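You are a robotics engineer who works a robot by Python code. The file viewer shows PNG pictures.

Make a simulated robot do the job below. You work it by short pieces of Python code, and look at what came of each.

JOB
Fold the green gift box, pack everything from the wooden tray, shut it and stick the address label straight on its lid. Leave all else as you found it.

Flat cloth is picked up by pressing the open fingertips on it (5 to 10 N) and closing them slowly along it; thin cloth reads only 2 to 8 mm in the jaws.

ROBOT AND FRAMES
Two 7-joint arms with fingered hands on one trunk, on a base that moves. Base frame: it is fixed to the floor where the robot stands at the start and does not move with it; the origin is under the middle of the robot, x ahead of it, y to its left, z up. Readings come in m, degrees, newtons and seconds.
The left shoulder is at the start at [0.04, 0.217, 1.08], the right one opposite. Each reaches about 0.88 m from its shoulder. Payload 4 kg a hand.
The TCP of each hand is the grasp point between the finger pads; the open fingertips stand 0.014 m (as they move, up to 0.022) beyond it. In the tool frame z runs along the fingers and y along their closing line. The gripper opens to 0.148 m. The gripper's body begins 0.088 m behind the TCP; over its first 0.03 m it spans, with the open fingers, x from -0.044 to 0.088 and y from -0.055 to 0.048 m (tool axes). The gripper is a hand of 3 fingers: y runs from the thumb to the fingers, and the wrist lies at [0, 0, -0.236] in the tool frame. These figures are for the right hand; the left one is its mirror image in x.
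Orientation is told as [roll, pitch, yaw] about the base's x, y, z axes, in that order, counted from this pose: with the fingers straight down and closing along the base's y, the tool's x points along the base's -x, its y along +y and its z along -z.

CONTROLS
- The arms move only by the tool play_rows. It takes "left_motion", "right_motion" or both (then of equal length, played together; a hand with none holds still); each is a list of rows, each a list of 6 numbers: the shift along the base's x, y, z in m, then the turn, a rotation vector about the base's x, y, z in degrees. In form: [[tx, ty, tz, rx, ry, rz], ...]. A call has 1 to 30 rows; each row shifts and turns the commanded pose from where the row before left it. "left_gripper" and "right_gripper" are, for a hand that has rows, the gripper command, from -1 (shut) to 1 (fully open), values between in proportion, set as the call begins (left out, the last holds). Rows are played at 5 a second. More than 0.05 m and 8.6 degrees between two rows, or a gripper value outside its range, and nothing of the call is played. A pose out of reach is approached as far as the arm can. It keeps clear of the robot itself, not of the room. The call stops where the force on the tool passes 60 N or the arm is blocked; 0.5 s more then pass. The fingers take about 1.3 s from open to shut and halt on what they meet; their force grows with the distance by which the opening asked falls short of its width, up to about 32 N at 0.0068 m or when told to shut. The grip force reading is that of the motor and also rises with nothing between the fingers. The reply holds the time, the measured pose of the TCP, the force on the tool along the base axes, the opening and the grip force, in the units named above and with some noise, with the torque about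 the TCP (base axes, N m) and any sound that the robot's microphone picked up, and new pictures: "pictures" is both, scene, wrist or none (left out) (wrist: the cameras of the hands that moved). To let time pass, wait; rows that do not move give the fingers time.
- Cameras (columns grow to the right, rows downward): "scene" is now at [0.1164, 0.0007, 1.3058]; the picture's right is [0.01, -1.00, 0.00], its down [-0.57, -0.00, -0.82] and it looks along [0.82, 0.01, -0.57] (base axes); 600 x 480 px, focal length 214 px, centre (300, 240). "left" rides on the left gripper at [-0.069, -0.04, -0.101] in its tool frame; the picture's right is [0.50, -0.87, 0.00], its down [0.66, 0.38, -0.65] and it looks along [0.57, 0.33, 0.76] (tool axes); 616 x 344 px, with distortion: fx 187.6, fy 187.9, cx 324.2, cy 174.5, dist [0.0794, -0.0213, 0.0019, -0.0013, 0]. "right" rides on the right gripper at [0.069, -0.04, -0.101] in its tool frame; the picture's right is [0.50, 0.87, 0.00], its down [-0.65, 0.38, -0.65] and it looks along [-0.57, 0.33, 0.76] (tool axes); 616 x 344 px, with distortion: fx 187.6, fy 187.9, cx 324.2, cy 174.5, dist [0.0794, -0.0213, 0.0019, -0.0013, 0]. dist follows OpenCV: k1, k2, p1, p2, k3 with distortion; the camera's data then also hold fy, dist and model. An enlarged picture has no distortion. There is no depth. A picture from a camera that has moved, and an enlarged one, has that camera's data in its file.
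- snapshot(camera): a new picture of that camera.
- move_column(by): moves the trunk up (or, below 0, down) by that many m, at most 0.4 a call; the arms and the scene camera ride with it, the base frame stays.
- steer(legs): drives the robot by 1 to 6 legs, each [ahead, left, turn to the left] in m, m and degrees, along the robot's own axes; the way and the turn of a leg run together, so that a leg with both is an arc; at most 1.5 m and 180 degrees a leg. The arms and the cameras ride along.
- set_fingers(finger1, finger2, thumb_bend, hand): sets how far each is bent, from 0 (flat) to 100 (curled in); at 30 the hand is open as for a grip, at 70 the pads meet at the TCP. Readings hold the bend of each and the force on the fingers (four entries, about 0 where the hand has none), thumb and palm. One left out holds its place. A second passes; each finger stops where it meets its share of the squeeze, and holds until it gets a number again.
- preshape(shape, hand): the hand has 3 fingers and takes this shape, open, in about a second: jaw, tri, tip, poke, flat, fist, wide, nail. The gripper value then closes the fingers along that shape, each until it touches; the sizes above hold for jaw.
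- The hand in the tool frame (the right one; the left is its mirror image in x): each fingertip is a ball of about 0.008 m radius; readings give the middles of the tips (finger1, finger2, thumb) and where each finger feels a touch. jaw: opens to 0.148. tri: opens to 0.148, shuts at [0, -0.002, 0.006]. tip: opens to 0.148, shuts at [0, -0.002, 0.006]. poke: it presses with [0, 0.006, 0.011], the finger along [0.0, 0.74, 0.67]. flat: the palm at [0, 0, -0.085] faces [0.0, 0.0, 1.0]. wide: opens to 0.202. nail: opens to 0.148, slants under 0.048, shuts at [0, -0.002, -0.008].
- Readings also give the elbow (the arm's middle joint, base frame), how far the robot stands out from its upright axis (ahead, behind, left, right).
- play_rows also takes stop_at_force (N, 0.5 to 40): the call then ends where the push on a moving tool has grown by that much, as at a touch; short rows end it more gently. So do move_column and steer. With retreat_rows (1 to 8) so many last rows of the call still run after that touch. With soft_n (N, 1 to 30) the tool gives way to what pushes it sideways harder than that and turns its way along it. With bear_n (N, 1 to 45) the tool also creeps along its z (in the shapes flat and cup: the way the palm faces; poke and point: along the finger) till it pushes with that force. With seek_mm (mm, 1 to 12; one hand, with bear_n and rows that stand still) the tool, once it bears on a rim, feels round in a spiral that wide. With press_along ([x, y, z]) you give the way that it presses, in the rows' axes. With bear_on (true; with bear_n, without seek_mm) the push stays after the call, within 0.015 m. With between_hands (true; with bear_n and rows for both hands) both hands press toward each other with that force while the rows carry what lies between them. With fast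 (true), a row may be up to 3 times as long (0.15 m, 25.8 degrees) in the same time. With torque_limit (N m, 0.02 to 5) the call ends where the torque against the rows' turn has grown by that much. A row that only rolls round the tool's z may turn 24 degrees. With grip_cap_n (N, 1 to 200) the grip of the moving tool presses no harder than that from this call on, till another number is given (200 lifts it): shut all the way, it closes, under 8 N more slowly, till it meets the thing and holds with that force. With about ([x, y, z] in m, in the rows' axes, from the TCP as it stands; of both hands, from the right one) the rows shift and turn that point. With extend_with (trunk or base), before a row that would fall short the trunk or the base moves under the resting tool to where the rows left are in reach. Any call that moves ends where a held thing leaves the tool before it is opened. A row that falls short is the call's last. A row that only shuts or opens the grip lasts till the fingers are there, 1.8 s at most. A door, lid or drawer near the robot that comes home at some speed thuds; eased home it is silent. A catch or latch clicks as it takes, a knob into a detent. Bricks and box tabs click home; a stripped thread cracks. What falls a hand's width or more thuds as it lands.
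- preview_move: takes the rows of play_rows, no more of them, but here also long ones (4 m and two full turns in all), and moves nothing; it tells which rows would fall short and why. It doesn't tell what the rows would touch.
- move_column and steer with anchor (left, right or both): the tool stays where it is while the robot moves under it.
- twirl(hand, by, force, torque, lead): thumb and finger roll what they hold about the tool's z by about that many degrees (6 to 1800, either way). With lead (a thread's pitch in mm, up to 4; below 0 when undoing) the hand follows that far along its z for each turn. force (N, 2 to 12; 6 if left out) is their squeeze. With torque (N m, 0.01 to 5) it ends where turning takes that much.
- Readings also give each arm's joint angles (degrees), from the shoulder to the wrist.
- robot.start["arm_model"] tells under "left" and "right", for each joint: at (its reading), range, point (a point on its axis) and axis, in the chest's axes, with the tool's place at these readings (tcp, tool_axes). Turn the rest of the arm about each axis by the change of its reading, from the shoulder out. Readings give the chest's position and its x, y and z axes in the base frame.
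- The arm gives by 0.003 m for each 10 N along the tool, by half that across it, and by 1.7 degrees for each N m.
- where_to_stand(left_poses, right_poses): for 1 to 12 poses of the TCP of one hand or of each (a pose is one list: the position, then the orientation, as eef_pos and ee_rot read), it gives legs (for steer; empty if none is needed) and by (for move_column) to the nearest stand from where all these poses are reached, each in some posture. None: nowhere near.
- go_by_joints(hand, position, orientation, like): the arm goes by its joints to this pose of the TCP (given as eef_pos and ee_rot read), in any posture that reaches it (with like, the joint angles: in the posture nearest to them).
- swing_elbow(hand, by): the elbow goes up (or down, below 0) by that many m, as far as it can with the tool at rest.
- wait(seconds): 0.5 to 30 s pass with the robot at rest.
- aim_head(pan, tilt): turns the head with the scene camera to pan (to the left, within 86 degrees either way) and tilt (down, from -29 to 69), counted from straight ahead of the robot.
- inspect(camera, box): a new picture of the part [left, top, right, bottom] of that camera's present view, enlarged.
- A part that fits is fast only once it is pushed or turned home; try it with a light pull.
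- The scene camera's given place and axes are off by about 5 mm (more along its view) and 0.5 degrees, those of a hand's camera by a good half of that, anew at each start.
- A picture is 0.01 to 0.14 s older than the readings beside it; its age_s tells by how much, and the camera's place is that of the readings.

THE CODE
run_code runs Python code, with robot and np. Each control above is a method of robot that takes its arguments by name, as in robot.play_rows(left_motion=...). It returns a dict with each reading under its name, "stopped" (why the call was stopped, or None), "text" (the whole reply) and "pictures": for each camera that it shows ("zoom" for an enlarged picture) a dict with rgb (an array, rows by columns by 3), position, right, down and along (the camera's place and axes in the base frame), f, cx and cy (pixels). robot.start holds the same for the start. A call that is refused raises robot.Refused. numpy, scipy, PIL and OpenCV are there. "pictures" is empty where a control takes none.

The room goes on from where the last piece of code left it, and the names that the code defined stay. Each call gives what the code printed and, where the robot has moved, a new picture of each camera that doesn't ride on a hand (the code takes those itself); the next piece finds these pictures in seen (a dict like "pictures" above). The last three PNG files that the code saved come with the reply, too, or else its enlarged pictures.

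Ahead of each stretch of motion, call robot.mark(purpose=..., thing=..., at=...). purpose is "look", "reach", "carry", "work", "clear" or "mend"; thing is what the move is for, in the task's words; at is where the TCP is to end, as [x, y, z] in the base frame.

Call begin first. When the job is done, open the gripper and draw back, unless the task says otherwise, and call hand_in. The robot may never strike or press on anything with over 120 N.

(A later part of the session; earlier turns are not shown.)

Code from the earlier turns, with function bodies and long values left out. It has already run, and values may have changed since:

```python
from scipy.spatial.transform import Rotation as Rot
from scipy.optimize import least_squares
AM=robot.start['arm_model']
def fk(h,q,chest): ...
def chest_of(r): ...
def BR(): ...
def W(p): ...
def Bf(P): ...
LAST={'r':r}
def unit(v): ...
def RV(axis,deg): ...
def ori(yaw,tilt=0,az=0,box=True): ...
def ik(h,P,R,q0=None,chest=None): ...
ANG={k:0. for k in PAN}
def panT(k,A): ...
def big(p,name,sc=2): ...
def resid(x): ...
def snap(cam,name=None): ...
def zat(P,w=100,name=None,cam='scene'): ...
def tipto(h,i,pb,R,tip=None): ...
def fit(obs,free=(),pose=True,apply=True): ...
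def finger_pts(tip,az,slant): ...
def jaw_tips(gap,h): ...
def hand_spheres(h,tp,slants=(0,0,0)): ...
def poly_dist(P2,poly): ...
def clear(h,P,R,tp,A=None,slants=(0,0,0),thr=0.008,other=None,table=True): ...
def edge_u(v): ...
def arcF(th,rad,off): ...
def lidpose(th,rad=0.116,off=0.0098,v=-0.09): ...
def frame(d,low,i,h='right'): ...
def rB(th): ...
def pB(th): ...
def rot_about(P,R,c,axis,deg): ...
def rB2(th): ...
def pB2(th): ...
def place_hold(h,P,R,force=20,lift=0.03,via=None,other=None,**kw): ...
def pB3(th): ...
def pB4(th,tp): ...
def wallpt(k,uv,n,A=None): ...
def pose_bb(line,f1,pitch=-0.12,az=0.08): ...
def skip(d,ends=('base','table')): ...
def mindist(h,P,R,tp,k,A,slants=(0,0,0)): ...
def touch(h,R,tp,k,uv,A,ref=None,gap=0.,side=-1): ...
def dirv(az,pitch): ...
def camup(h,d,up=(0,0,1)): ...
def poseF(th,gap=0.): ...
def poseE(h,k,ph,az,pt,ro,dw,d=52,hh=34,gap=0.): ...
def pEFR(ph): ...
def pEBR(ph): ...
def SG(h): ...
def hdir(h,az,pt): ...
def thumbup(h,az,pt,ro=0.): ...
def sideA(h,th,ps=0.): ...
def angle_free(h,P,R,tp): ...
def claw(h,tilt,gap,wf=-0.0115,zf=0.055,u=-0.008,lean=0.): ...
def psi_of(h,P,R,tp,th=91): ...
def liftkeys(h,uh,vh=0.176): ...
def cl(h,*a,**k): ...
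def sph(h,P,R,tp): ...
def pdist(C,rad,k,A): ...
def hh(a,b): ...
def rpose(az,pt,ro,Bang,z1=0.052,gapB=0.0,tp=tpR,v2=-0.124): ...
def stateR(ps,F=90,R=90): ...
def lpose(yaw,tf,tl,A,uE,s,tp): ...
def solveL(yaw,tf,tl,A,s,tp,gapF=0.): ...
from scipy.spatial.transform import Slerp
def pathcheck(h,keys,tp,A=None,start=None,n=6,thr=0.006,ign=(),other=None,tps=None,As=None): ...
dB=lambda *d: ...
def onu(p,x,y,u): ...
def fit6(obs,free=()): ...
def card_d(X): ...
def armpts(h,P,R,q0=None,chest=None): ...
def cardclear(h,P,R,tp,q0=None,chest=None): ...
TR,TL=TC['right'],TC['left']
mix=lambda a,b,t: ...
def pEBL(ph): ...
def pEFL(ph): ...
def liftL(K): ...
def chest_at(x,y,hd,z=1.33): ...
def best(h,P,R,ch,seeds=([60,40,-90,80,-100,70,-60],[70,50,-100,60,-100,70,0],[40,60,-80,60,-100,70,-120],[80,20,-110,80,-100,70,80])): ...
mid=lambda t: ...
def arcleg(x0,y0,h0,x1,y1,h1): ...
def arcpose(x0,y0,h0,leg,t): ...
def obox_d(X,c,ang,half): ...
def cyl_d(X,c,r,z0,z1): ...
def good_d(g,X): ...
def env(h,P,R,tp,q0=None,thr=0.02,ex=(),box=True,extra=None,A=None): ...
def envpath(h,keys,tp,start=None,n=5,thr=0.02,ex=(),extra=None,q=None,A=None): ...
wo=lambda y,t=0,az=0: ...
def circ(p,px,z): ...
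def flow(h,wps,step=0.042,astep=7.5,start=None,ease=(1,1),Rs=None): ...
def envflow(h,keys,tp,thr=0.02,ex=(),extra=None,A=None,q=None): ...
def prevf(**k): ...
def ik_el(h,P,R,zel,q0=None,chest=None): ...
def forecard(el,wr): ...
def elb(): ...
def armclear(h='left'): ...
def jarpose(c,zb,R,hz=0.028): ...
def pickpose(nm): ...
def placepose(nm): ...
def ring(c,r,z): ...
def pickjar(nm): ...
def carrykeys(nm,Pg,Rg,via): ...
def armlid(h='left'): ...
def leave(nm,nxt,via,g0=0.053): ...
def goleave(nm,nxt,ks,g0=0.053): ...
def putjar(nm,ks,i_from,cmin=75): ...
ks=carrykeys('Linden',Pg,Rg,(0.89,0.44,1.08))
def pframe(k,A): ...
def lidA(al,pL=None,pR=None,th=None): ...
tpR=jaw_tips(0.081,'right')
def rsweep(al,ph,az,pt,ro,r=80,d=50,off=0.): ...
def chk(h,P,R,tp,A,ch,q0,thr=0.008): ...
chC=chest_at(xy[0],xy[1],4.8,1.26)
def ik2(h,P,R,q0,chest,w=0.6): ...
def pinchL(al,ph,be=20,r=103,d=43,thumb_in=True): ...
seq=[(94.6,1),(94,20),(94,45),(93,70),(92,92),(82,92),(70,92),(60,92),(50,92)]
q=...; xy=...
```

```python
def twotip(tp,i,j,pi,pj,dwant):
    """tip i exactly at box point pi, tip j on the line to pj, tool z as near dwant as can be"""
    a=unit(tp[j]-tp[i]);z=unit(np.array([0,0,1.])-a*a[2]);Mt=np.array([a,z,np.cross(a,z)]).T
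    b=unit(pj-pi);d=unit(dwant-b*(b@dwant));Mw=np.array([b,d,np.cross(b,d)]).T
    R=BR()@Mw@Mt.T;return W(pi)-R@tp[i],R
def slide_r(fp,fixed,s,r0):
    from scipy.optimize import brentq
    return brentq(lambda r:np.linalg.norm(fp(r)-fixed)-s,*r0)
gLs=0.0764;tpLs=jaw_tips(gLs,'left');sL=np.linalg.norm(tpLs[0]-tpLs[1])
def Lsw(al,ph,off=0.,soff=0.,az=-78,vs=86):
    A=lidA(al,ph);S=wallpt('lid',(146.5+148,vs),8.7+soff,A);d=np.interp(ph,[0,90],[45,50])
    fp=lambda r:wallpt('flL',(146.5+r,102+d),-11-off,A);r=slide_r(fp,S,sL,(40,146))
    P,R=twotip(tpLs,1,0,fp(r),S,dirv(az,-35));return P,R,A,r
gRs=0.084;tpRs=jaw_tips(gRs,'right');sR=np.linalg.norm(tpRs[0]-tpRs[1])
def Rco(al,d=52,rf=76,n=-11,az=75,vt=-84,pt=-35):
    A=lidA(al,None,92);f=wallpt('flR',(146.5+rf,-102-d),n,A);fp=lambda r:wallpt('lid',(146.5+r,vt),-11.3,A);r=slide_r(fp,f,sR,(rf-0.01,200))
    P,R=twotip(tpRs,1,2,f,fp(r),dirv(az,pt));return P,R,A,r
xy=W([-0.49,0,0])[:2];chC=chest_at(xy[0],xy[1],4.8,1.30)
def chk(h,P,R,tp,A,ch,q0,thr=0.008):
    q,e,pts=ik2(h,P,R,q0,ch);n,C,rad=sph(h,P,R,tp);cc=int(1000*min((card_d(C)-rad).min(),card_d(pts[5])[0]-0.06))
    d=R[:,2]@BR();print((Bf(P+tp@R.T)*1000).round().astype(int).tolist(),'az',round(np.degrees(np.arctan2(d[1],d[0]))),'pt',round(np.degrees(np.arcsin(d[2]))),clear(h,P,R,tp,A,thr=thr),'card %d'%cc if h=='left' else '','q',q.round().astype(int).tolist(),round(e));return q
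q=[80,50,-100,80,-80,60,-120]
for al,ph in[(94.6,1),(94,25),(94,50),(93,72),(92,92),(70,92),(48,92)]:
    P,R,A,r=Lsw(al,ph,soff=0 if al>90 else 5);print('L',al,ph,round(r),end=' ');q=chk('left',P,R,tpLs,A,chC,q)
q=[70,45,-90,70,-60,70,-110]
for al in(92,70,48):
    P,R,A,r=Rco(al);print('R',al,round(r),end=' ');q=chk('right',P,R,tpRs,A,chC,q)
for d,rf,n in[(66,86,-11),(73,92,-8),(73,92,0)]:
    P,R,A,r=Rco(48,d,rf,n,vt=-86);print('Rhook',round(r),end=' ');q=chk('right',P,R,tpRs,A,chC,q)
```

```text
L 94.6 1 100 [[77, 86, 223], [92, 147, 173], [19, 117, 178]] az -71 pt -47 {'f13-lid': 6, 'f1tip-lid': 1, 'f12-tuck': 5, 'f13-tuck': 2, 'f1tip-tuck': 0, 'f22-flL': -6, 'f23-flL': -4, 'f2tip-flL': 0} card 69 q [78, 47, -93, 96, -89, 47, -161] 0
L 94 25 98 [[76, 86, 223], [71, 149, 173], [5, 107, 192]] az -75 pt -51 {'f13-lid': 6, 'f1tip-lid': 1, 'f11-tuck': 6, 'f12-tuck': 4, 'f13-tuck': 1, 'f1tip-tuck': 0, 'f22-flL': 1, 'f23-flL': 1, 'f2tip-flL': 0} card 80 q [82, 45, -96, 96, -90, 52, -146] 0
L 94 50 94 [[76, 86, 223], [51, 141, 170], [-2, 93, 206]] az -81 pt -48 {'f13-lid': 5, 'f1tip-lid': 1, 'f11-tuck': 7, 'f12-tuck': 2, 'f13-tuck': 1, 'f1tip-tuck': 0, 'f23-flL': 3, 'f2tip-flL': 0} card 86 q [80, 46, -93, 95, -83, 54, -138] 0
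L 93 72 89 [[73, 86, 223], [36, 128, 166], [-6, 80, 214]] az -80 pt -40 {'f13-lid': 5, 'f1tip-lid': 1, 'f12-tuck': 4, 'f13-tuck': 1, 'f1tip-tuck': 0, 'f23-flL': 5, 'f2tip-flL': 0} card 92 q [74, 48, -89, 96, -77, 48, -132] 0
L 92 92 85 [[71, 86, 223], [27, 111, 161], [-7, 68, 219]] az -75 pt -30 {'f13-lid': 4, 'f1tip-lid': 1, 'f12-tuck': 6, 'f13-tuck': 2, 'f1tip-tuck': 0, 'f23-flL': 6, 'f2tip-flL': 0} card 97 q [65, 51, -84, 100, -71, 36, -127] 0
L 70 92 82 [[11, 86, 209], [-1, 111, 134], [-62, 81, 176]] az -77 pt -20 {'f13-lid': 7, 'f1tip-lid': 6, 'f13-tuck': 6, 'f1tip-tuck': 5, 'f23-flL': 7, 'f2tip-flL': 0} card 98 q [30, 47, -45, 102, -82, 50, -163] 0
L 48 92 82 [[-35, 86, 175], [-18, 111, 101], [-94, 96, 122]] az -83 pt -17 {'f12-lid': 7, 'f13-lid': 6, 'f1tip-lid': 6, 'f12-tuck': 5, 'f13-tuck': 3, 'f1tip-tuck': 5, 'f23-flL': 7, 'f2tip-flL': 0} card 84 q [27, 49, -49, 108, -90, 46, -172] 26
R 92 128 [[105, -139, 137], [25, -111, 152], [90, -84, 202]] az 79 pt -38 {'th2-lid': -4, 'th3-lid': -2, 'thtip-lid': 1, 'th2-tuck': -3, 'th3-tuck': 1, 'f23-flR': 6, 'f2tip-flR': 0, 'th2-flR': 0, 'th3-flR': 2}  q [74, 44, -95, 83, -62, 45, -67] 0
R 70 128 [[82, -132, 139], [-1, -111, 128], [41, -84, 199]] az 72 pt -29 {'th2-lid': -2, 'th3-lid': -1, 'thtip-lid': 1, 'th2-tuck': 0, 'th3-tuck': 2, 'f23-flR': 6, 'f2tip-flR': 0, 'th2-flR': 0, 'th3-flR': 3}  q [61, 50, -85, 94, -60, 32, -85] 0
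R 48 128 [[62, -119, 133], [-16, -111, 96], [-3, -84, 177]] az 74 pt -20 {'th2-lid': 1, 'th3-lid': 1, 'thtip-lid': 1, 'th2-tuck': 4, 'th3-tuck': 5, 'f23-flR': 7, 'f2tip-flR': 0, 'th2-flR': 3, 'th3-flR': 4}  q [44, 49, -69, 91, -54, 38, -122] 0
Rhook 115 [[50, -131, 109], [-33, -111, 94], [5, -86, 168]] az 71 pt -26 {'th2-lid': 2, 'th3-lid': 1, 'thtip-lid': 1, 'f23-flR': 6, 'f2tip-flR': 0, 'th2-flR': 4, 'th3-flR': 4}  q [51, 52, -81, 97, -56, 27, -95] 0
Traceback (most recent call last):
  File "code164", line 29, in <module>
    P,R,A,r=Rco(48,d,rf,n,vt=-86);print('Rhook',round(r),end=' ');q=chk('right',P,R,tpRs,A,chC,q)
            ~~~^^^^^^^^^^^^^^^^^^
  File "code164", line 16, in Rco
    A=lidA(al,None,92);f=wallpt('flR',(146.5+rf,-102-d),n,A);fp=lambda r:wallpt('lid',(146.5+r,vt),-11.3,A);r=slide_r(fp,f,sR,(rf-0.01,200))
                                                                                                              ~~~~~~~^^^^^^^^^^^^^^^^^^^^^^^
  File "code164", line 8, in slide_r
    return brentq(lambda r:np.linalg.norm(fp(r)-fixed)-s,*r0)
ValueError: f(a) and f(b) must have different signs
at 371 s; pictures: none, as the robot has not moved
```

```python
print(gLs,sL,tpLs,gRs,sR,tpRs,tpR)
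r=LAST['r'];print(r['left_joint angles'],r['right_joint angles'],chest_of(r),r['left_fingertips'],r['right_fingertips'])
chS=chest_at(0.135,-0.093,4.8,1.325)
q=np.array(r['left_joint angles'])
for al,ph in [(94,0),(94,20),(94,45),(94,70),(94,95),(75,95),(60,95),(48,95)]:
    P,R,A,rr=Lsw(al,ph);print(al,ph,round(rr),end=' ');q=chk('left',P,R,tpLs,A,chS,q)
p=snap('scene');big(p,'s.png')
```

```text
0.0764 0.08001839999999999 [[-0.04    0.0231  0.006 ]
 [ 0.04    0.0231  0.006 ]
 [ 0.     -0.0462  0.006 ]] 0.084 0.08660000000000001 [[ 0.0433  0.025   0.006 ]
 [-0.0433  0.025   0.006 ]
 [ 0.     -0.05    0.006 ]] [[ 0.042   0.0243  0.006 ]
 [-0.042   0.0243  0.006 ]
 [ 0.     -0.0485  0.006 ]]
[82.0, 24.6, -123.9, 75.9, -120.8, 59.9, -72.0] [107.2, 69.4, -117.7, 126.0, -97.9, 73.5, -98.2] (array([0.1767, 0.3343, 1.3284]), array([[ 0.5108,  0.8597,  0.0016],
       [-0.8597,  0.5108, -0.0044],
       [-0.0046,  0.0009,  1.    ]])) [[-0.0232, 0.0153, 0.0067], [0.0197, 0.0113, 0.0044], [-0.0006, -0.0266, 0.0052]] [[0.0061, 0.0018, 0.007], [-0.0045, 0.0028, 0.0075], [0.0002, -0.0066, 0.0067]]
94 0 100 [[76, 86, 223], [92, 147, 174], [18, 117, 177]] az -71 pt -47 {'f13-lid': 6, 'f1tip-lid': 1, 'f12-tuck': 5, 'f13-tuck': 2, 'f1tip-tuck': 0, 'f22-flL': -6, 'f23-flL': -4, 'f2tip-flL': 0} card 69 q [75, 46, -93, 94, -90, 45, -163] 0
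94 20 99 [[76, 86, 223], [76, 149, 174], [8, 110, 189]] az -74 pt -51 {'f13-lid': 6, 'f1tip-lid': 1, 'f11-tuck': 7, 'f12-tuck': 4, 'f13-tuck': 2, 'f1tip-tuck': 0, 'f22-flL': -1, 'f23-flL': 0, 'f2tip-flL': 0} card 78 q [78, 45, -95, 95, -92, 50, -149] 0
94 45 95 [[76, 86, 223], [55, 143, 171], [-1, 96, 203]] az -80 pt -49 {'f13-lid': 5, 'f1tip-lid': 1, 'f11-tuck': 6, 'f12-tuck': 2, 'f13-tuck': 1, 'f1tip-tuck': 0, 'f22-flL': 7, 'f23-flL': 3, 'f2tip-flL': 0} card 86 q [77, 45, -93, 93, -86, 53, -141] 0
94 70 89 [[76, 86, 223], [38, 129, 167], [-4, 80, 214]] az -81 pt -41 {'f13-lid': 5, 'f1tip-lid': 1, 'f12-tuck': 4, 'f13-tuck': 1, 'f1tip-tuck': 0, 'f23-flL': 5, 'f2tip-flL': 0} card 91 q [71, 47, -89, 93, -78, 48, -134] 0
94 95 84 [[76, 86, 223], [29, 109, 162], [-1, 65, 221]] az -74 pt -29 {'f13-lid': 5, 'f1tip-lid': 1, 'f12-tuck': 7, 'f13-tuck': 2, 'f1tip-tuck': 0, 'f23-flL': 6, 'f2tip-flL': 0} card 96 q [61, 49, -82, 97, -70, 35, -128] 0
75 95 84 [[27, 86, 215], [3, 109, 142], [-48, 74, 193]] az -74 pt -21 {'f13-lid': 4, 'f1tip-lid': 1, 'f12-tuck': 5, 'f13-tuck': 1, 'f1tip-tuck': 0, 'f23-flL': 7, 'f2tip-flL': 0} card 104 q [38, 49, -59, 100, -73, 39, -155] 0
60 95 84 [[-7, 86, 198], [-12, 109, 122], [-77, 83, 160]] az -78 pt -17 {'f12-lid': 6, 'f13-lid': 3, 'f1tip-lid': 1, 'f12-tuck': 3, 'f13-tuck': 0, 'f1tip-tuck': 0, 'f23-flL': 7, 'f2tip-flL': 0} card 96 q [19, 41, -34, 100, -90, 57, -172] 7
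48 95 84 [[-31, 86, 179], [-20, 109, 103], [-93, 92, 129]] az -82 pt -15 {'f12-lid': 4, 'f13-lid': 2, 'f1tip-lid': 1, 'f12-tuck': 2, 'f13-tuck': -1, 'f1tip-tuck': 0, 'f23-flL': 7, 'f2tip-flL': 0} card 86 q [23, 47, -45, 105, -90, 46, -172] 27
at 371 s; pictures: s.png
```

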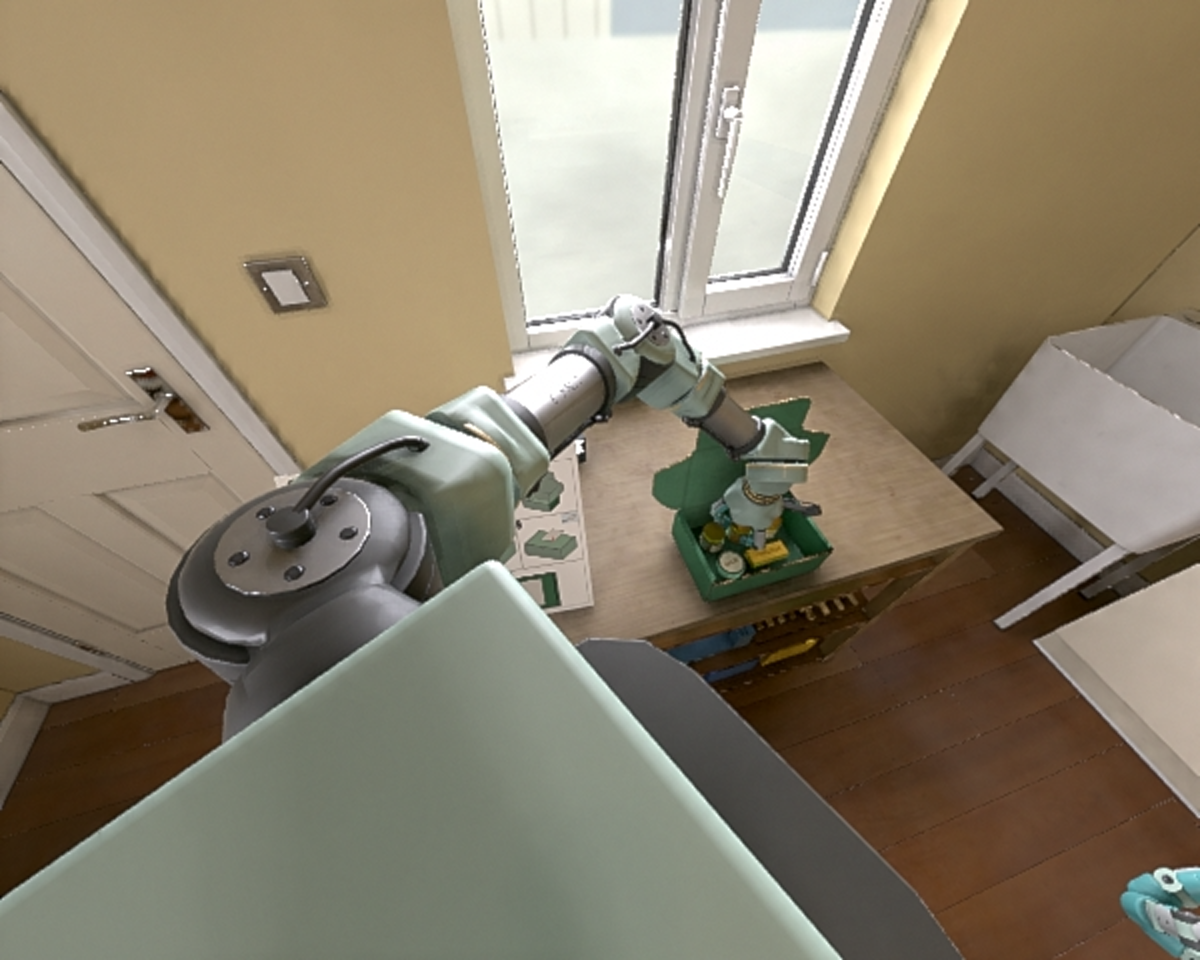

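```python
q=np.array(LAST['r']['right_joint angles'])
for ph in (0,25,50,75,95):
    P,R,A=rsweep(94,ph,75,-35,10);print('sw',ph,end=' ');q=chk('right',P,R,tpR,A,chS,q)
for al in (94,80,65,55,48):
    P,R,A,rr=Rco(al);print('co',al,round(rr),end=' ');q=chk('right',P,R,tpRs,A,chS,q)
```

```text
sw 0 [[168, -181, 142], [91, -152, 154], [152, -130, 206]] az 75 pt -35 {'f22-flR': -5, 'f23-flR': -4, 'f2tip-flR': 0}  q [68, 38, -88, 59, -56, 58, -90] 0
sw 25 [[146, -181, 143], [68, -152, 155], [130, -130, 208]] az 75 pt -35 {'f22-flR': 2, 'f23-flR': 1, 'f2tip-flR': 0}  q [68, 42, -88, 68, -56, 53, -85] 0
sw 50 [[126, -172, 145], [48, -142, 156], [110, -121, 209]] az 75 pt -35 {'f23-flR': 3, 'f2tip-flR': 0}  q [68, 45, -89, 75, -57, 48, -80] 0
sw 75 [[112, -155, 146], [34, -125, 157], [96, -104, 210]] az 75 pt -35 {'th3-lid': 3, 'thtip-lid': 2, 'th3-tuck': 6, 'thtip-tuck': 5, 'f23-flR': 5, 'f2tip-flR': 0, 'th3-flR': 4, 'thtip-flR': 3}  q [68, 45, -91, 81, -58, 43, -74] 0
sw 95 [[107, -138, 146], [29, -108, 158], [91, -87, 211]] az 75 pt -35 {'th2-lid': -3, 'th3-lid': -7, 'thtip-lid': -4, 'th2-tuck': -3, 'th3-tuck': -7, 'thtip-tuck': 0, 'f23-flR': 6, 'f2tip-flR': 0, 'th2-flR': 3, 'th3-flR': 1}  q [69, 45, -92, 83, -59, 40, -70] 0
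co 94 128 [[107, -140, 137], [27, -111, 154], [94, -84, 201]] az 80 pt -39 {'th2-lid': -4, 'th3-lid': -2, 'thtip-lid': 1, 'th2-tuck': -3, 'th3-tuck': 0, 'f23-flR': 6, 'f2tip-flR': 0, 'th2-flR': 0, 'th3-flR': 2}  q [72, 42, -95, 79, -61, 47, -70] 0
co 80 128 [[92, -136, 140], [9, -111, 140], [63, -84, 203]] az 74 pt -33 {'th2-lid': -3, 'th3-lid': -1, 'thtip-lid': 1, 'th2-tuck': -1, 'th3-tuck': 1, 'f23-flR': 6, 'f2tip-flR': 0, 'th2-flR': 0, 'th3-flR': 2}  q [65, 47, -90, 88, -61, 35, -77] 0
co 65 128 [[78, -129, 139], [-5, -111, 121], [30, -84, 195]] az 72 pt -27 {'th2-lid': -2, 'th3-lid': 0, 'thtip-lid': 1, 'th2-tuck': 1, 'th3-tuck': 3, 'f23-flR': 6, 'f2tip-flR': 0, 'th2-flR': 1, 'th3-flR': 3}  q [53, 49, -80, 91, -57, 32, -97] 0
co 55 128 [[68, -124, 136], [-12, -111, 107], [10, -84, 186]] az 73 pt -22 {'th2-lid': 0, 'th3-lid': 0, 'thtip-lid': 1, 'th2-tuck': 3, 'th3-tuck': 4, 'f23-flR': 7, 'f2tip-flR': 0, 'th2-flR': 2, 'th3-flR': 3}  q [45, 48, -72, 90, -55, 36, -115] 0
co 48 128 [[62, -119, 133], [-16, -111, 96], [-3, -84, 177]] az 74 pt -20 {'th2-lid': 1, 'th3-lid': 1, 'thtip-lid': 1, 'th2-tuck': 4, 'th3-tuck': 5, 'f23-flR': 7, 'f2tip-flR': 0, 'th2-flR': 3, 'th3-flR': 4}  q [41, 47, -67, 88, -53, 40, -127] 0
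at 371 s; pictures: none, as the robot has not moved
```

```python
def Ldist(h,P,R,tp,A,keys,skip=()):
    n,C,rad=sph(h,P,R,tp);m=np.array([not any(x.startswith(s) for s in skip) for x in n])
    d=np.array([pdist(C[m],rad[m],k,A) for k in keys]);i,j=np.unravel_index(d.argmin(),d.shape);return round(d.min()*1000,1),np.array(n)[m][j],keys[i]
P0,R0L,A0,r0=Lsw(94,95)
qL0=np.array([61,49,-82,97,-70,35,-128.])
res=[]
Uax,Vax,Zax=BR().T
for roll in (10,20,30,40):
  for du in (-20,-10,0,10,20):
    for dz in (-20,-10,0,10,20):
        Re=RV(Zax,dz)@RV(Uax,du)@RV(Vax,-roll)@R0L
        ok=[];q=qL0
        for al in (85,75,65,55,48):
            t=(94-al)/46;tt=1-(1-t)**1.6
            R=Slerp([0,1],Rot.from_matrix([R0L,Re]))(tt).as_matrix();A=lidA(al,95)
            P=W(wallpt('flL',(146.5+84+8*t,102+50-2*t),-11,A))-R@tpLs[1]
            ok.append(Ldist('left',P,R,tpLs,A,['lid','tuck','flL','L','Ls','B'],('f2tip','f23')))
        if min(ok)[0]>0.5:
            q,e,pts=ik2('left',P,R,[30,48,-55,100,-80,40,-150],chS);n,C,rad=sph('left',P,R,tpLs)
            res.append((roll,du,dz,min(ok),q.round().astype(int).tolist(),round(e),int(1000*min((card_d(C)-rad).min(),card_d(pts[5])[0]-0.06))))
for x in res: print(x)
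```

```text
(40, -20, -20, (np.float64(2.4), np.str_('f1tip'), 'tuck'), [6, 33, -18, 103, -90, 60, -172], 46, 72)
(40, -20, -10, (np.float64(2.1), np.str_('f1tip'), 'tuck'), [1, 31, -16, 106, -90, 52, -172], 35, 94)
(40, -20, 0, (np.float64(1.9), np.str_('f1tip'), 'tuck'), [-4, 28, -15, 108, -90, 42, -172], 25, 114)
(40, -20, 10, (np.float64(1.5), np.str_('f1tip'), 'tuck'), [-8, 25, -15, 110, -90, 31, -172], 17, 134)
(40, -20, 20, (np.float64(1.2), np.str_('f1tip'), 'tuck'), [10, 44, -59, 106, -105, -29, -118], 0, 149)
at 371 s; pictures: none, as the robot has not moved
```

```python
def nullscan(h,P,R,ch,q0,q3s):
    lo,hi=np.array(AM[h]['range'],float).T;lo=lo.copy();hi=hi.copy();lo[6]=-400;hi[6]=400;q=np.array(q0,float)
    for q3 in q3s:
        def f(x):
            qq=np.insert(x,2,q3);p,Rq,_=fk(h,qq,ch);return np.r_[(p-P)*300,Rot.from_matrix(Rq@R.T).as_rotvec()*60]
        s=least_squares(f,np.clip(np.delete(q,2),np.delete(lo,2)+1e-3,np.delete(hi,2)-1e-3),bounds=(np.delete(lo,2),np.delete(hi,2)));q=np.insert(s.x,2,q3);pts=fk(h,q,ch)[2]
        print('  ',q.round().astype(int).tolist(),round(s.cost,2),'elbow',pts[3].round(2))
for al,ph in((94,0),(94,95),(70,95),(48,95)):
    P,R,A,rr=Lsw(al,ph);print(al,ph);nullscan('left',P,R,chS,[40,49,-60,97,-70,35,-150],(-40,-60,-80,-100,-120,-135))
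```

```text
94 0
   [44, 36, -40, 94, -127, 85, -176] 0.0 elbow [0.37 0.34 1.12]
   [54, 43, -60, 94, -112, 68, -168] 0.0 elbow [0.37 0.37 1.17]
   [67, 46, -80, 94, -98, 54, -164] 0.0 elbow [0.39 0.39 1.22]
   [79, 46, -100, 94, -84, 40, -163] 0.0 elbow [0.4  0.39 1.27]
   [92, 43, -120, 94, -63, 28, -171] 0.0 elbow [0.42 0.38 1.32]
   [100, 38, -135, 94, -33, 20, -190] 0.0 elbow [0.43 0.36 1.36]
94 95
   [36, 39, -40, 97, -105, 65, -126] 0.0 elbow [0.33 0.36 1.1 ]
   [47, 46, -60, 97, -89, 49, -124] 0.0 elbow [0.34 0.39 1.15]
   [60, 49, -80, 97, -72, 36, -128] 0.0 elbow [0.36 0.4  1.2 ]
   [73, 49, -100, 97, -48, 26, -140] 0.0 elbow [0.38 0.4  1.25]
   [86, 46, -120, 97, -9, 20, -171] 0.0 elbow [0.4  0.39 1.29]
   [94, 41, -135, 97, 26, 23, -202] 0.0 elbow [0.42 0.37 1.33]
70 95
   [25, 43, -40, 100, -86, 53, -161] 0.0 elbow [0.27 0.37 1.08]
   [37, 50, -60, 100, -67, 38, -166] 0.0 elbow [0.29 0.4  1.13]
   [50, 53, -80, 100, -44, 29, -179] 0.0 elbow [0.32 0.41 1.17]
   [63, 53, -100, 100, -13, 25, -203] 0.0 elbow [0.34 0.42 1.21]
   [76, 50, -120, 100, 20, 27, -233] 0.0 elbow [0.37 0.41 1.25]
   [85, 45, -135, 100, 40, 34, -252] 0.0 elbow [0.4  0.39 1.28]
48 95
   [21, 42, -40, 91, -76, 61, -202] 0.0 elbow [0.26 0.36 1.07]
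   [32, 48, -60, 91, -56, 49, -210] 0.0 elbow [0.28 0.39 1.11]
   [44, 51, -80, 91, -34, 42, -222] 0.0 elbow [0.31 0.4  1.15]
   [57, 51, -100, 91, -12, 40, -239] 0.0 elbow [0.34 0.41 1.18]
   [69, 48, -120, 91, 11, 42, -258] 0.0 elbow [0.37 0.4  1.22]
   [77, 44, -135, 91, 27, 48, -272] 0.0 elbow [0.4  0.38 1.25]
at 371 s; pictures: none, as the robot has not moved
```

```python
def Lsw2(al,ph,off=0.,soff=0.,az=-78,vs=86,pt=-35,d0=45,d1=50,rs=148):
    A=lidA(al,ph);S=wallpt('lid',(146.5+rs,vs),8.7+soff,A);d=np.interp(ph,[0,90],[d0,d1])
    fp=lambda r:wallpt('flL',(146.5+r,102+d),-11-off,A);r=slide_r(fp,S,sL,(40,146))
    P,R=twotip(tpLs,0,2,fp(r),S,dirv(az,pt));return P,R,A,r
q=np.array([75,46,-93,94,-90,45,-43.])
for al,ph in [(94,0),(94,20),(94,45),(94,70),(94,95),(75,95),(60,95),(48,95)]:
    P,R,A,rr=Lsw2(al,ph);print(al,ph,round(rr),end=' ');q=chk('left',P,R,tpLs,A,chS,q)
```

```text
94 0 100 [[92, 147, 174], [18, 117, 177], [76, 86, 223]] az -71 pt -47 {'th3-lid': 6, 'thtip-lid': 1, 'th2-tuck': 5, 'th3-tuck': 2, 'thtip-tuck': 0, 'f12-flL': -6, 'f13-flL': -4, 'f1tip-flL': 0} card 69 q [75, 46, -93, 94, -89, 45, -43] 0
94 20 99 [[76, 149, 174], [8, 110, 189], [76, 86, 223]] az -74 pt -51 {'th3-lid': 6, 'thtip-lid': 1, 'th1-tuck': 7, 'th2-tuck': 4, 'th3-tuck': 2, 'thtip-tuck': 0, 'f12-flL': -1, 'f13-flL': 0, 'f1tip-flL': 0} card 77 q [78, 45, -95, 95, -92, 50, -29] 0
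94 45 95 [[55, 143, 171], [-1, 96, 203], [76, 86, 223]] az -80 pt -49 {'th3-lid': 5, 'thtip-lid': 1, 'th1-tuck': 6, 'th2-tuck': 2, 'th3-tuck': 1, 'thtip-tuck': 0, 'f12-flL': 7, 'f13-flL': 3, 'f1tip-flL': 0} card 62 q [77, 45, -93, 93, -86, 53, -21] 0
94 70 89 [[38, 129, 167], [-4, 80, 214], [76, 86, 223]] az -81 pt -41 {'th3-lid': 5, 'thtip-lid': 1, 'th2-tuck': 4, 'th3-tuck': 1, 'thtip-tuck': 0, 'f13-flL': 5, 'f1tip-flL': 0} card 50 q [71, 47, -89, 93, -78, 48, -14] 0
94 95 84 [[29, 109, 162], [-1, 65, 221], [76, 86, 223]] az -74 pt -29 {'th3-lid': 5, 'thtip-lid': 1, 'th2-tuck': 7, 'th3-tuck': 2, 'thtip-tuck': 0, 'f13-flL': 6, 'f1tip-flL': 0} card 48 q [61, 49, -82, 97, -70, 35, -8] 0
75 95 84 [[3, 109, 142], [-48, 74, 193], [27, 86, 215]] az -74 pt -21 {'th3-lid': 4, 'thtip-lid': 1, 'th2-tuck': 5, 'th3-tuck': 1, 'thtip-tuck': 0, 'f13-flL': 7, 'f1tip-flL': 0} card 58 q [44, 51, -69, 100, -63, 33, -39] 0
60 95 84 [[-12, 109, 122], [-77, 83, 160], [-7, 86, 198]] az -78 pt -17 {'th2-lid': 6, 'th3-lid': 3, 'thtip-lid': 1, 'th2-tuck': 3, 'th3-tuck': 0, 'thtip-tuck': 0, 'f13-flL': 7, 'f1tip-flL': 0} card 65 q [34, 50, -60, 97, -59, 42, -68] 0
48 95 84 [[-20, 109, 103], [-93, 92, 129], [-31, 86, 179]] az -82 pt -15 {'th2-lid': 4, 'th3-lid': 2, 'thtip-lid': 1, 'th2-tuck': 2, 'th3-tuck': -1, 'thtip-tuck': 0, 'f13-flL': 7, 'f1tip-flL': 0} card 71 q [30, 47, -57, 91, -58, 51, -88] 0
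at 371 s; pictures: none, as the robot has not moved
```

```python
def lidp(al,r,dep,v): return wallpt('lid',(146.5+r,v),dep,lidA(al))
def Rk(al,tp,rf,dep,vf,vt,toff=0.,az=80,pt=-35):
    s=np.linalg.norm(tp[1]-tp[2]);f=lidp(al,rf,dep,vf);fp=lambda r:lidp(al,r,-11.0-toff,vt);r=slide_r(fp,f,s,(rf-0.01,220))
    P,R=twotip(tp,1,2,f,fp(r),dirv(az,pt));return P,R,r
def flc(ph,d=52,off=0.):
    p=np.radians(ph);return d*np.sin(p)-(10.6+off)*np.cos(p),102+d*np.cos(p)+(10.6+off)*np.sin(p)
def Rsw(ph,tp,R,rf=76,al=94,off=0.):
    dep,v=flc(ph,52,off);return W(lidp(al,rf,dep,-v))-R@tp[1],R
dep,v=flc(95);print(dep,v)
q=np.array([68,38,-88,59,-56,58,-90.])
for az in (75,82,90,97):
    P,R,rt=Rk(94,tpRs,76,dep,-v,-87,4,az);print('az',az,round(rt),end=' ');chk('right',P,R,tpRs,lidA(94,95,95),chS,q)
P,Rc,rt=Rk(94,tpRs,76,dep,-v,-87,4,86)
for ph in (-30,-15,0,25,50,75,85,95):
    P,R=Rsw(ph,tpRs,Rc);print('sw',ph,end=' ');q=chk('right',P,R,tpRs,lidA(94,0,max(ph,0)),chS,q)
for al,az in ((85,84),(70,80),(58,77),(49,75)):
    P,R,rt=Rk(al,tpRs,76,dep,-v,-87,0,az);print('co',al,round(rt),end=' ');q=chk('right',P,R,tpRs,lidA(al,95,95),chS,q)
tpH=jaw_tips(0.096,'right')
for rf,dp,vf,vt in ((76,58,-113,-87),(88,70,-115,-87),(100,78,-113,-86),(100,78,-103,-77),(100,77,-93,-68)):
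    P,R,rt=Rk(49,tpH,rf,dp,vf,vt,0,75);print('hk',rf,round(rt),end=' ');q=chk('right',P,R,tpH,lidA(49,90,90),chS,q)
PH,RH=P,R
```

```text
52.72597517389595 108.02756517689429
az 75 126 [[104, -141, 132], [27, -108, 154], [98, -87, 199]] az 79 pt -38 {'th2-lid': -1, 'th3-lid': 1, 'thtip-lid': 4, 'th2-tuck': 2, 'th3-tuck': 5, 'f23-flR': 6, 'f2tip-flR': 0, 'th2-flR': 2, 'th3-flR': 4}  q [71, 42, -95, 79, -59, 45, -66] 0
az 82 126 [[104, -137, 129], [27, -108, 154], [98, -87, 199]] az 82 pt -35 {'th2-lid': 0, 'th3-lid': 2, 'thtip-lid': 4, 'th2-tuck': 4, 'th3-tuck': 6, 'f23-flR': 6, 'f2tip-flR': 0, 'th2-flR': 2, 'th3-flR': 4}  q [68, 41, -92, 75, -56, 50, -74] 0
az 90 126 [[105, -133, 126], [27, -108, 154], [98, -87, 199]] az 85 pt -32 {'th2-lid': 2, 'th3-lid': 2, 'thtip-lid': 4, 'th2-tuck': 5, 'th3-tuck': 7, 'f23-flR': 6, 'f2tip-flR': 0, 'th2-flR': 3, 'th3-flR': 5}  q [66, 40, -89, 69, -53, 57, -81] 0
az 97 126 [[105, -129, 124], [27, -108, 154], [98, -87, 199]] az 87 pt -29 {'th2-lid': 2, 'th3-lid': 3, 'thtip-lid': 4, 'th2-tuck': 6, 'th3-tuck': 7, 'f23-flR': 6, 'f2tip-flR': 0, 'th2-flR': 4, 'th3-flR': 5}  q [65, 38, -88, 65, -52, 62, -87] 0
sw -30 [[192, -169, 121], [115, -142, 148], [186, -121, 193]] az 83 pt -33 {}  q [69, 18, -90, 14, -57, 91, -111] 1
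sw -15 [[181, -177, 122], [103, -149, 149], [174, -128, 194]] az 83 pt -33 {'f22-flR': 7}  q [69, 25, -89, 30, -56, 83, -103] 0
sw 0 [[168, -181, 123], [90, -154, 150], [161, -133, 194]] az 83 pt -33 {'f22-flR': -1, 'f23-flR': -2, 'f2tip-flR': 0}  q [68, 30, -88, 40, -55, 77, -99] 0
sw 25 [[145, -181, 124], [67, -154, 151], [138, -133, 196]] az 83 pt -33 {'f22-flR': 5, 'f23-flR': 1, 'f2tip-flR': 0}  q [67, 36, -88, 52, -55, 70, -92] 0
sw 50 [[124, -171, 126], [47, -144, 153], [118, -123, 197]] az 83 pt -33 {'f23-flR': 4, 'f2tip-flR': 0}  q [67, 39, -88, 62, -55, 63, -86] 0
sw 75 [[110, -153, 127], [32, -126, 154], [103, -105, 198]] az 83 pt -33 {'f23-flR': 5, 'f2tip-flR': 0}  q [66, 41, -88, 69, -55, 58, -81] 0
sw 85 [[106, -144, 127], [29, -117, 154], [100, -96, 199]] az 83 pt -33 {'th2-lid': 8, 'th3-lid': 5, 'thtip-lid': 6, 'f23-flR': 6, 'f2tip-flR': 0, 'th2-flR': 8, 'th3-flR': 6}  q [66, 41, -89, 71, -55, 56, -79] 0
sw 95 [[105, -135, 127], [27, -108, 154], [98, -87, 199]] az 83 pt -33 {'th2-lid': 1, 'th3-lid': 2, 'thtip-lid': 4, 'th2-tuck': 4, 'th3-tuck': 6, 'f23-flR': 6, 'f2tip-flR': 0, 'th2-flR': 3, 'th3-flR': 4}  q [66, 40, -89, 72, -56, 54, -77] 0
co 85 131 [[98, -131, 135], [15, -108, 146], [74, -87, 206]] az 78 pt -29 {'th2-lid': -2, 'th3-lid': -2, 'thtip-lid': 0, 'th2-tuck': 1, 'th3-tuck': 0, 'thtip-tuck': 7, 'f23-flR': 6, 'f2tip-flR': 0, 'th2-flR': 0, 'th3-flR': 1}  q [60, 45, -83, 80, -55, 45, -86] 0
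co 70 131 [[82, -128, 138], [-1, -108, 128], [40, -87, 201]] az 74 pt -23 {'th2-lid': -1, 'th3-lid': -1, 'thtip-lid': 0, 'th2-tuck': 2, 'th3-tuck': 1, 'thtip-tuck': 7, 'f23-flR': 6, 'f2tip-flR': 0, 'th2-flR': 1, 'th3-flR': 1}  q [50, 47, -75, 86, -53, 39, -101] 0
co 58 131 [[70, -124, 137], [-11, -108, 111], [14, -87, 191]] az 73 pt -19 {'th2-lid': 0, 'th3-lid': -1, 'thtip-lid': 0, 'th2-tuck': 3, 'th3-tuck': 2, 'thtip-tuck': 7, 'f23-flR': 6, 'f2tip-flR': 0, 'th2-flR': 1, 'th3-flR': 1}  q [42, 47, -67, 87, -51, 39, -118] 0
co 49 131 [[62, -120, 134], [-15, -108, 97], [-3, -87, 180]] az 73 pt -16 {'th2-lid': 0, 'th3-lid': 0, 'thtip-lid': 0, 'th2-tuck': 4, 'th3-tuck': 3, 'thtip-tuck': 7, 'f23-flR': 7, 'f2tip-flR': 0, 'th2-flR': 2, 'th3-flR': 2}  q [36, 46, -62, 86, -51, 42, -132] 0
hk 76 139 [[66, -124, 137], [-19, -113, 94], [-9, -87, 187]] az 74 pt -17 {'th2-lid': 2, 'th3-lid': 0, 'thtip-lid': 0, 'th2-tuck': 4, 'th3-tuck': 0, 'thtip-tuck': 1, 'f23-flR': 7, 'f2tip-flR': 0, 'th2-flR': 6, 'th3-flR': 5, 'f2tip-Rs': 8}  q [37, 46, -63, 86, -52, 43, -133] 0
hk 88 133 [[55, -133, 122], [-36, -115, 95], [-5, -87, 182]] az 72 pt -23 {'th2-lid': 1, 'th3-lid': 0, 'thtip-lid': 0, 'th2-tuck': 4, 'th3-tuck': 1, 'thtip-tuck': 5, 'f2tip-flR': 4, 'th2-flR': 5, 'th3-flR': 4}  q [43, 50, -72, 93, -54, 32, -111] 0
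hk 100 128 [[43, -139, 109], [-50, -113, 99], [-1, -86, 178]] az 71 pt -28 {'th2-lid': 2, 'th3-lid': 1, 'thtip-lid': 0, 'th2-tuck': 4, 'th3-tuck': 4, 'f2tip-flR': 8, 'th2-flR': 4, 'th3-flR': 4}  q [50, 52, -83, 97, -57, 25, -90] 0
hk 100 128 [[42, -129, 110], [-50, -103, 99], [-2, -77, 179]] az 71 pt -27 {'th2-lid': 1, 'th3-lid': 1, 'thtip-lid': 0, 'th2-tuck': 2, 'th3-tuck': 4, 'f23-flR': 6, 'f2tip-flR': 5, 'th2-flR': 5}  q [50, 52, -83, 97, -57, 24, -90] 0
hk 100 132 [[43, -119, 114], [-50, -93, 99], [-4, -68, 182]] az 70 pt -25 {'f1tip-lid': 8, 'th2-lid': 1, 'th3-lid': 1, 'thtip-lid': 0, 'th2-tuck': 1, 'th3-tuck': 2, 'thtip-tuck': 6, 'f1tip-flR': 6, 'f22-flR': 5, 'f23-flR': 4, 'f2tip-flR': 7}  q [48, 51, -82, 98, -56, 22, -92] 0
at 371 s; pictures: none, as the robot has not moved
```

```python
def Rtk(psi,yaw=30,side=0.): return RV(BR()@[1,0,0],side)@RV(BR()@[0,-1,0],psi)@ori(yaw)
gT=0.064;tpT=jaw_tips(gT,'left')
def Ltk(al,th,psi,d=42,v=35,off=0.,yaw=30,i=1,tp=None,side=0.):
    tp=tpT if tp is None else tp
    R=Rtk(psi,yaw,side);A=lidA(al,90,90,th);return W(wallpt('tuck',(290+d,v),-10.4-off,A))-R@tp[i],R,A
print((Rtk(17)[:,2]@BR()).round(2))
PH,RH,rt=Rk(49,tpH,100,77,-94,-70,0,88);chk('right',PH,RH,tpH,lidA(49,90,90),chS,q)
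for uu,zz in((-0.49,1.325),(-0.45,1.325),(-0.45,1.25)):
  xy=W([uu,0,0]);ch=chest_at(xy[0],xy[1],4.8,zz);print('stand',uu,zz)
  for yaw,i,q in((30,1,[80,50,-100,110,-95,100,-130]),(-90,2,[80,50,-100,110,-95,100,0])):
    for al,th,psi in((49,0,0),(49,50,5),(49,103,15),(22,100,38)):
        P,R,A=Ltk(al,th,psi,yaw=yaw,i=i);print(yaw,al,th,hh(sph('left',P,R,tpT),sph('right',PH,RH,tpH))[0],end=' ');q=chk('left',P,R,tpT,A,ch,q,thr=0.003)
```

```text
[ 0.29  0.   -0.96]
[[46, -107, 108], [-50, -94, 99], [-5, -70, 182]] az 80 pt -21 {'f13-lid': 3, 'f1tip-lid': -4, 'th2-lid': 2, 'th3-lid': 1, 'thtip-lid': 0, 'th2-tuck': 2, 'th3-tuck': 3, 'thtip-tuck': 5, 'f13-flR': 1, 'f1tip-flR': -5, 'f22-flR': 5, 'f23-flR': 3, 'f2tip-flR': 6}  q [45, 46, -74, 86, -50, 43, -111] 0
stand -0.49 1.325
30 49 0 67 [[20, 70, 221], [-40, 35, 221], [20, 0, 221]] az 0 pt -90 {'f2tip-tuck': 0} card 206 q [81, 17, -86, 93, -135, 113, -22] 0
30 49 50 55 [[-2, 70, 198], [-62, 35, 192], [-2, 0, 198]] az 0 pt -85 {'f2tip-tuck': 0} card 212 q [80, 19, -89, 102, -140, 108, -11] 0
30 49 103 48 [[5, 70, 170], [-53, 35, 155], [5, 0, 170]] az 0 pt -75 {'f1tip-lid': 0, 'thtip-lid': 0, 'f2tip-tuck': 0} card 208 q [84, 19, -103, 108, -144, 94, 6] 0
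30 22 100 54 [[-30, 70, 126], [-78, 35, 89], [-30, 0, 126]] az 0 pt -52 {'f13-lid': 2, 'f1tip-lid': -2, 'th3-lid': 2, 'thtip-lid': -2, 'f2tip-tuck': 0} card 220 q [100, -9, -147, 120, -164, 79, 71] 6
-90 49 0 67 [[20, 0, 221], [20, 70, 221], [-40, 35, 221]] az 0 pt -90 {'thtip-tuck': 0} card 206 q [98, 15, -111, 93, -106, 84, -129] 0
-90 49 50 55 [[-2, 0, 198], [-2, 70, 198], [-62, 35, 192]] az 0 pt -85 {'thtip-tuck': 0} card 212 q [96, 16, -112, 102, -116, 81, -116] 0
-90 49 103 48 [[5, 0, 170], [5, 70, 170], [-53, 35, 155]] az 0 pt -75 {'f1tip-lid': 0, 'f2tip-lid': 0, 'thtip-tuck': 0} card 208 q [93, 16, -115, 108, -133, 79, -103] 0
-90 22 100 54 [[-30, 0, 126], [-30, 70, 126], [-78, 35, 89]] az 0 pt -52 {'f13-lid': 2, 'f1tip-lid': -2, 'f23-lid': 2, 'f2tip-lid': -2, 'thtip-tuck': 0} card 220 q [100, -9, -147, 120, -164, 79, -49] 6
stand -0.45 1.325
30 49 0 67 [[20, 70, 221], [-40, 35, 221], [20, 0, 221]] az 0 pt -90 {'f2tip-tuck': 0} card 206 q [79, 19, -84, 102, -138, 116, -16] 0
30 49 50 55 [[-2, 70, 198], [-62, 35, 192], [-2, 0, 198]] az 0 pt -85 {'f2tip-tuck': 0} card 212 q [79, 20, -90, 111, -141, 110, -4] 0
30 49 103 48 [[5, 70, 170], [-53, 35, 155], [5, 0, 170]] az 0 pt -75 {'f1tip-lid': 0, 'thtip-lid': 0, 'f2tip-tuck': 0} card 208 q [86, 18, -107, 116, -145, 94, 15] 0
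30 22 100 54 [[-30, 70, 126], [-78, 35, 89], [-30, 0, 126]] az 0 pt -52 {'f13-lid': 2, 'f1tip-lid': -2, 'th3-lid': 2, 'thtip-lid': -2, 'f2tip-tuck': 0} card 220 q [100, -13, -147, 125, -164, 84, 76] 9
-90 49 0 67 [[20, 0, 221], [20, 70, 221], [-40, 35, 221]] az 0 pt -90 {'thtip-tuck': 0} card 206 q [100, 16, -111, 102, -108, 83, -120] 0
-90 49 50 55 [[-2, 0, 198], [-2, 70, 198], [-62, 35, 192]] az 0 pt -85 {'thtip-tuck': 0} card 212 q [97, 17, -113, 111, -119, 81, -108] 0
-90 49 103 48 [[5, 0, 170], [5, 70, 170], [-53, 35, 155]] az 0 pt -75 {'f1tip-lid': 0, 'f2tip-lid': 0, 'thtip-tuck': 0} card 208 q [94, 15, -117, 116, -137, 81, -95] 0
-90 22 100 54 [[-30, 0, 126], [-30, 70, 126], [-78, 35, 89]] az 0 pt -52 {'f13-lid': 2, 'f1tip-lid': -2, 'f23-lid': 2, 'f2tip-lid': -2, 'thtip-tuck': 0} card 220 q [100, -13, -147, 125, -164, 84, -44] 9
stand -0.45 1.25
30 49 0 67 [[20, 70, 221], [-40, 35, 221], [20, 0, 221]] az 0 pt -90 {'f2tip-tuck': 0} card 206 q [89, 19, -82, 103, -130, 120, -17] 0
30 49 50 55 [[-2, 70, 198], [-62, 35, 192], [-2, 0, 198]] az 0 pt -85 {'f2tip-tuck': 0} card 212 q [86, 20, -84, 113, -137, 118, -8] 0
30 49 103 48 [[5, 70, 170], [-53, 35, 155], [5, 0, 170]] az 0 pt -75 {'f1tip-lid': 0, 'thtip-lid': 0, 'f2tip-tuck': 0} card 208 q [88, 20, -95, 119, -143, 107, 6] 0
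30 22 100 54 [[-30, 70, 126], [-78, 35, 89], [-30, 0, 126]] az 0 pt -52 {'f13-lid': 2, 'f1tip-lid': -2, 'th3-lid': 2, 'thtip-lid': -2, 'f2tip-tuck': 0} card 220 q [110, -9, -142, 135, -164, 86, 76] 0
-90 49 0 67 [[20, 0, 221], [20, 70, 221], [-40, 35, 221]] az 0 pt -90 {'thtip-tuck': 0} card 206 q [106, 18, -106, 103, -104, 91, -126] 0
-90 49 50 55 [[-2, 0, 198], [-2, 70, 198], [-62, 35, 192]] az 0 pt -85 {'thtip-tuck': 0} card 212 q [104, 18, -107, 113, -113, 88, -113] 0
-90 49 103 48 [[5, 0, 170], [5, 70, 170], [-53, 35, 155]] az 0 pt -75 {'f1tip-lid': 0, 'f2tip-lid': 0, 'thtip-tuck': 0} card 208 q [101, 17, -110, 119, -129, 87, -101] 0
-90 22 100 54 [[-30, 0, 126], [-30, 70, 126], [-78, 35, 89]] az 0 pt -52 {'f13-lid': 2, 'f1tip-lid': -2, 'f23-lid': 2, 'f2tip-lid': -2, 'thtip-tuck': 0} card 220 q [110, -10, -142, 135, -164, 86, -44] 0
at 371 s; pictures: none, as the robot has not moved
```

```python
def Ltk(al,th,psi=None,s=45,d=42,v=50,off=0.,hoff=0.,tp=None,dv=0.):
    tp=tpLs if tp is None else tp;sp=np.linalg.norm(tp[0]-tp[1]);A=lidA(al,90,90,th);f=wallpt('tuck',(290+d,v),-10.4-off,A)
    if psi is None:
        fp=lambda r:lidp(al,r,-10.6-hoff,v+dv);r=slide_r(fp,f,sp,(0,140));g=fp(r)
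    else: g=f+sp*np.array([np.cos(np.radians(psi)),0,np.sin(np.radians(psi))])
    P,R=twotip(tp,1,0,f,g,dirv(-90,-(90-s)));return P,R,A
PH,RH,rt=Rk(49,tpH,100,77,-94,-70,0,66);chk('right',PH,RH,tpH,lidA(49,90,90),chS,[48,51,-82,98,-56,22,-92])
for uu,vv,zz in((-0.46,-0.02,1.325),):
  xy=W([uu,vv,0]);ch=chest_at(xy[0],xy[1],4.8,zz);print('stand',uu,zz,xy)
  q=[60,49,-82,97,-70,35,-30]
  for al,th,psi in((49,0,-6),(49,25,-6),(49,50,-6),(49,80,-6),(49,103,None),(35,103,None),(22,100,None),(18,96,None)):
        P,R,A=Ltk(al,th,psi);print(al,th,hh(sph('left',P,R,tpLs),sph('right',PH,RH,tpH))[0],end=' ');q=chk('left',P,R,tpLs,A,ch,q,thr=0.008)
  q=[68,38,-88,59,-56,58,-90.]
  for ph in (-30,0,95):
    P,R=Rsw(ph,tpRs,Rc);print('sw',ph,end=' ');q=chk('right',P,R,tpRs,lidA(94,0,max(ph,0)),ch,q)
  q=[75,46,-93,94,-90,45,-43.]
  for al,ph in [(94,-25),(94,0),(94,95),(49,95)]:
    P,R,A,rr=Lsw2(al,ph);print(al,ph,round(rr),end=' ');q=chk('left',P,R,tpLs,lidA(al,max(ph,0)),ch,q)
```

```text
[[39, -129, 118], [-50, -94, 99], [-5, -70, 182]] az 63 pt -27 {'th2-lid': 0, 'th3-lid': 0, 'thtip-lid': 0, 'th2-tuck': -1, 'th3-tuck': 0, 'thtip-tuck': 5, 'f22-flR': 6, 'f23-flR': 4, 'f2tip-flR': 6}  q [59, 53, -99, 105, -51, 2, -83] 0
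stand -0.46 1.325 [ 0.1665 -0.1101  0.82  ]
49 0 93 [[40, 50, 213], [-40, 50, 221], [5, 1, 266]] az -96 pt -45 {'f23-tuck': 3, 'f2tip-tuck': 0} card 132 q [77, 44, -91, 102, -82, 57, -58] 0
49 25 84 [[25, 50, 201], [-54, 50, 209], [-9, 1, 254]] az -96 pt -45 {'f23-tuck': 5, 'f2tip-tuck': 0} card 132 q [76, 45, -92, 105, -83, 55, -56] 0
49 50 73 [[17, 50, 184], [-62, 50, 192], [-17, 1, 237]] az -96 pt -45 {'f23-tuck': 5, 'f2tip-tuck': 0} card 126 q [74, 45, -93, 106, -85, 53, -56] 0
49 80 62 [[18, 50, 162], [-61, 50, 170], [-16, 1, 215]] az -96 pt -45 {'f13-lid': 8, 'f1tip-lid': 4, 'f23-tuck': 4, 'f2tip-tuck': 0} card 114 q [72, 44, -93, 104, -85, 51, -58] 0
49 103 56 [[26, 50, 146], [-53, 50, 155], [-8, 1, 199]] az -97 pt -44 {'f13-lid': 4, 'f1tip-lid': 0, 'f22-tuck': 6, 'f23-tuck': 2, 'f2tip-tuck': 0} card 98 q [70, 43, -93, 100, -83, 52, -61] 0
35 103 60 [[11, 50, 132], [-69, 50, 122], [-35, 1, 176]] az -83 pt -44 {'f13-lid': 4, 'f1tip-lid': 0, 'f22-tuck': 6, 'f23-tuck': 2, 'f2tip-tuck': 0} card 135 q [64, 47, -93, 111, -105, 39, -48] 0
22 100 78 [[-3, 50, 117], [-78, 50, 89], [-58, 3, 151]] az -72 pt -40 {'f2tip-F': 6, 'f13-lid': 4, 'f1tip-lid': 0, 'f22-tuck': 7, 'f23-tuck': 2, 'f2tip-tuck': 0} card 156 q [52, 49, -87, 117, -129, 33, -39] 0
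18 96 85 [[-8, 50, 112], [-81, 50, 80], [-65, 3, 143]] az -70 pt -38 {'f23-F': 1, 'f2tip-F': -4, 'f13-lid': 3, 'f1tip-lid': 0, 'f22-tuck': 8, 'f23-tuck': 3, 'f2tip-tuck': 0} card 161 q [47, 50, -85, 117, -136, 31, -38] 0
sw -30 [[192, -169, 121], [115, -142, 148], [186, -121, 193]] az 83 pt -33 {}  q [68, 30, -89, 47, -54, 70, -92] 0
sw 0 [[168, -181, 123], [90, -154, 150], [161, -133, 194]] az 83 pt -33 {'f22-flR': -1, 'f23-flR': -2, 'f2tip-flR': 0}  q [67, 36, -89, 57, -54, 65, -88] 0
sw 95 [[105, -135, 127], [27, -108, 154], [98, -87, 199]] az 83 pt -33 {'th2-lid': 1, 'th3-lid': 2, 'thtip-lid': 4, 'th2-tuck': 4, 'th3-tuck': 6, 'f23-flR': 6, 'f2tip-flR': 0, 'th2-flR': 3, 'th3-flR': 4}  q [67, 43, -92, 82, -56, 45, -70] 0
94 -25 100 [[110, 138, 173], [32, 122, 166], [76, 86, 223]] az -74 pt -39 {'th3-lid': 5, 'thtip-lid': 1, 'th2-tuck': 6, 'th3-tuck': 2, 'thtip-tuck': 0} card 51 q [66, 51, -84, 94, -78, 44, -71] 0
94 0 100 [[92, 147, 174], [18, 117, 177], [76, 86, 223]] az -71 pt -47 {'th3-lid': 6, 'thtip-lid': 1, 'th2-tuck': 5, 'th3-tuck': 2, 'thtip-tuck': 0, 'f12-flL': -6, 'f13-flL': -4, 'f1tip-flL': 0} card 69 q [72, 52, -89, 101, -94, 46, -41] 0
94 95 84 [[29, 109, 162], [-1, 65, 221], [76, 86, 223]] az -74 pt -29 {'th3-lid': 5, 'thtip-lid': 1, 'th2-tuck': 7, 'th3-tuck': 2, 'thtip-tuck': 0, 'f13-flL': 6, 'f1tip-flL': 0} card 48 q [59, 54, -82, 103, -70, 33, -8] 0
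49 95 84 [[-19, 109, 104], [-92, 91, 131], [-29, 86, 180]] az -82 pt -15 {'th2-lid': 4, 'th3-lid': 2, 'thtip-lid': 1, 'th2-tuck': 2, 'th3-tuck': -1, 'thtip-tuck': 0, 'f13-flL': 7, 'f1tip-flL': 0} card 71 q [26, 52, -56, 97, -56, 49, -89] 0
at 371 s; pictures: none, as the robot has not moved
```

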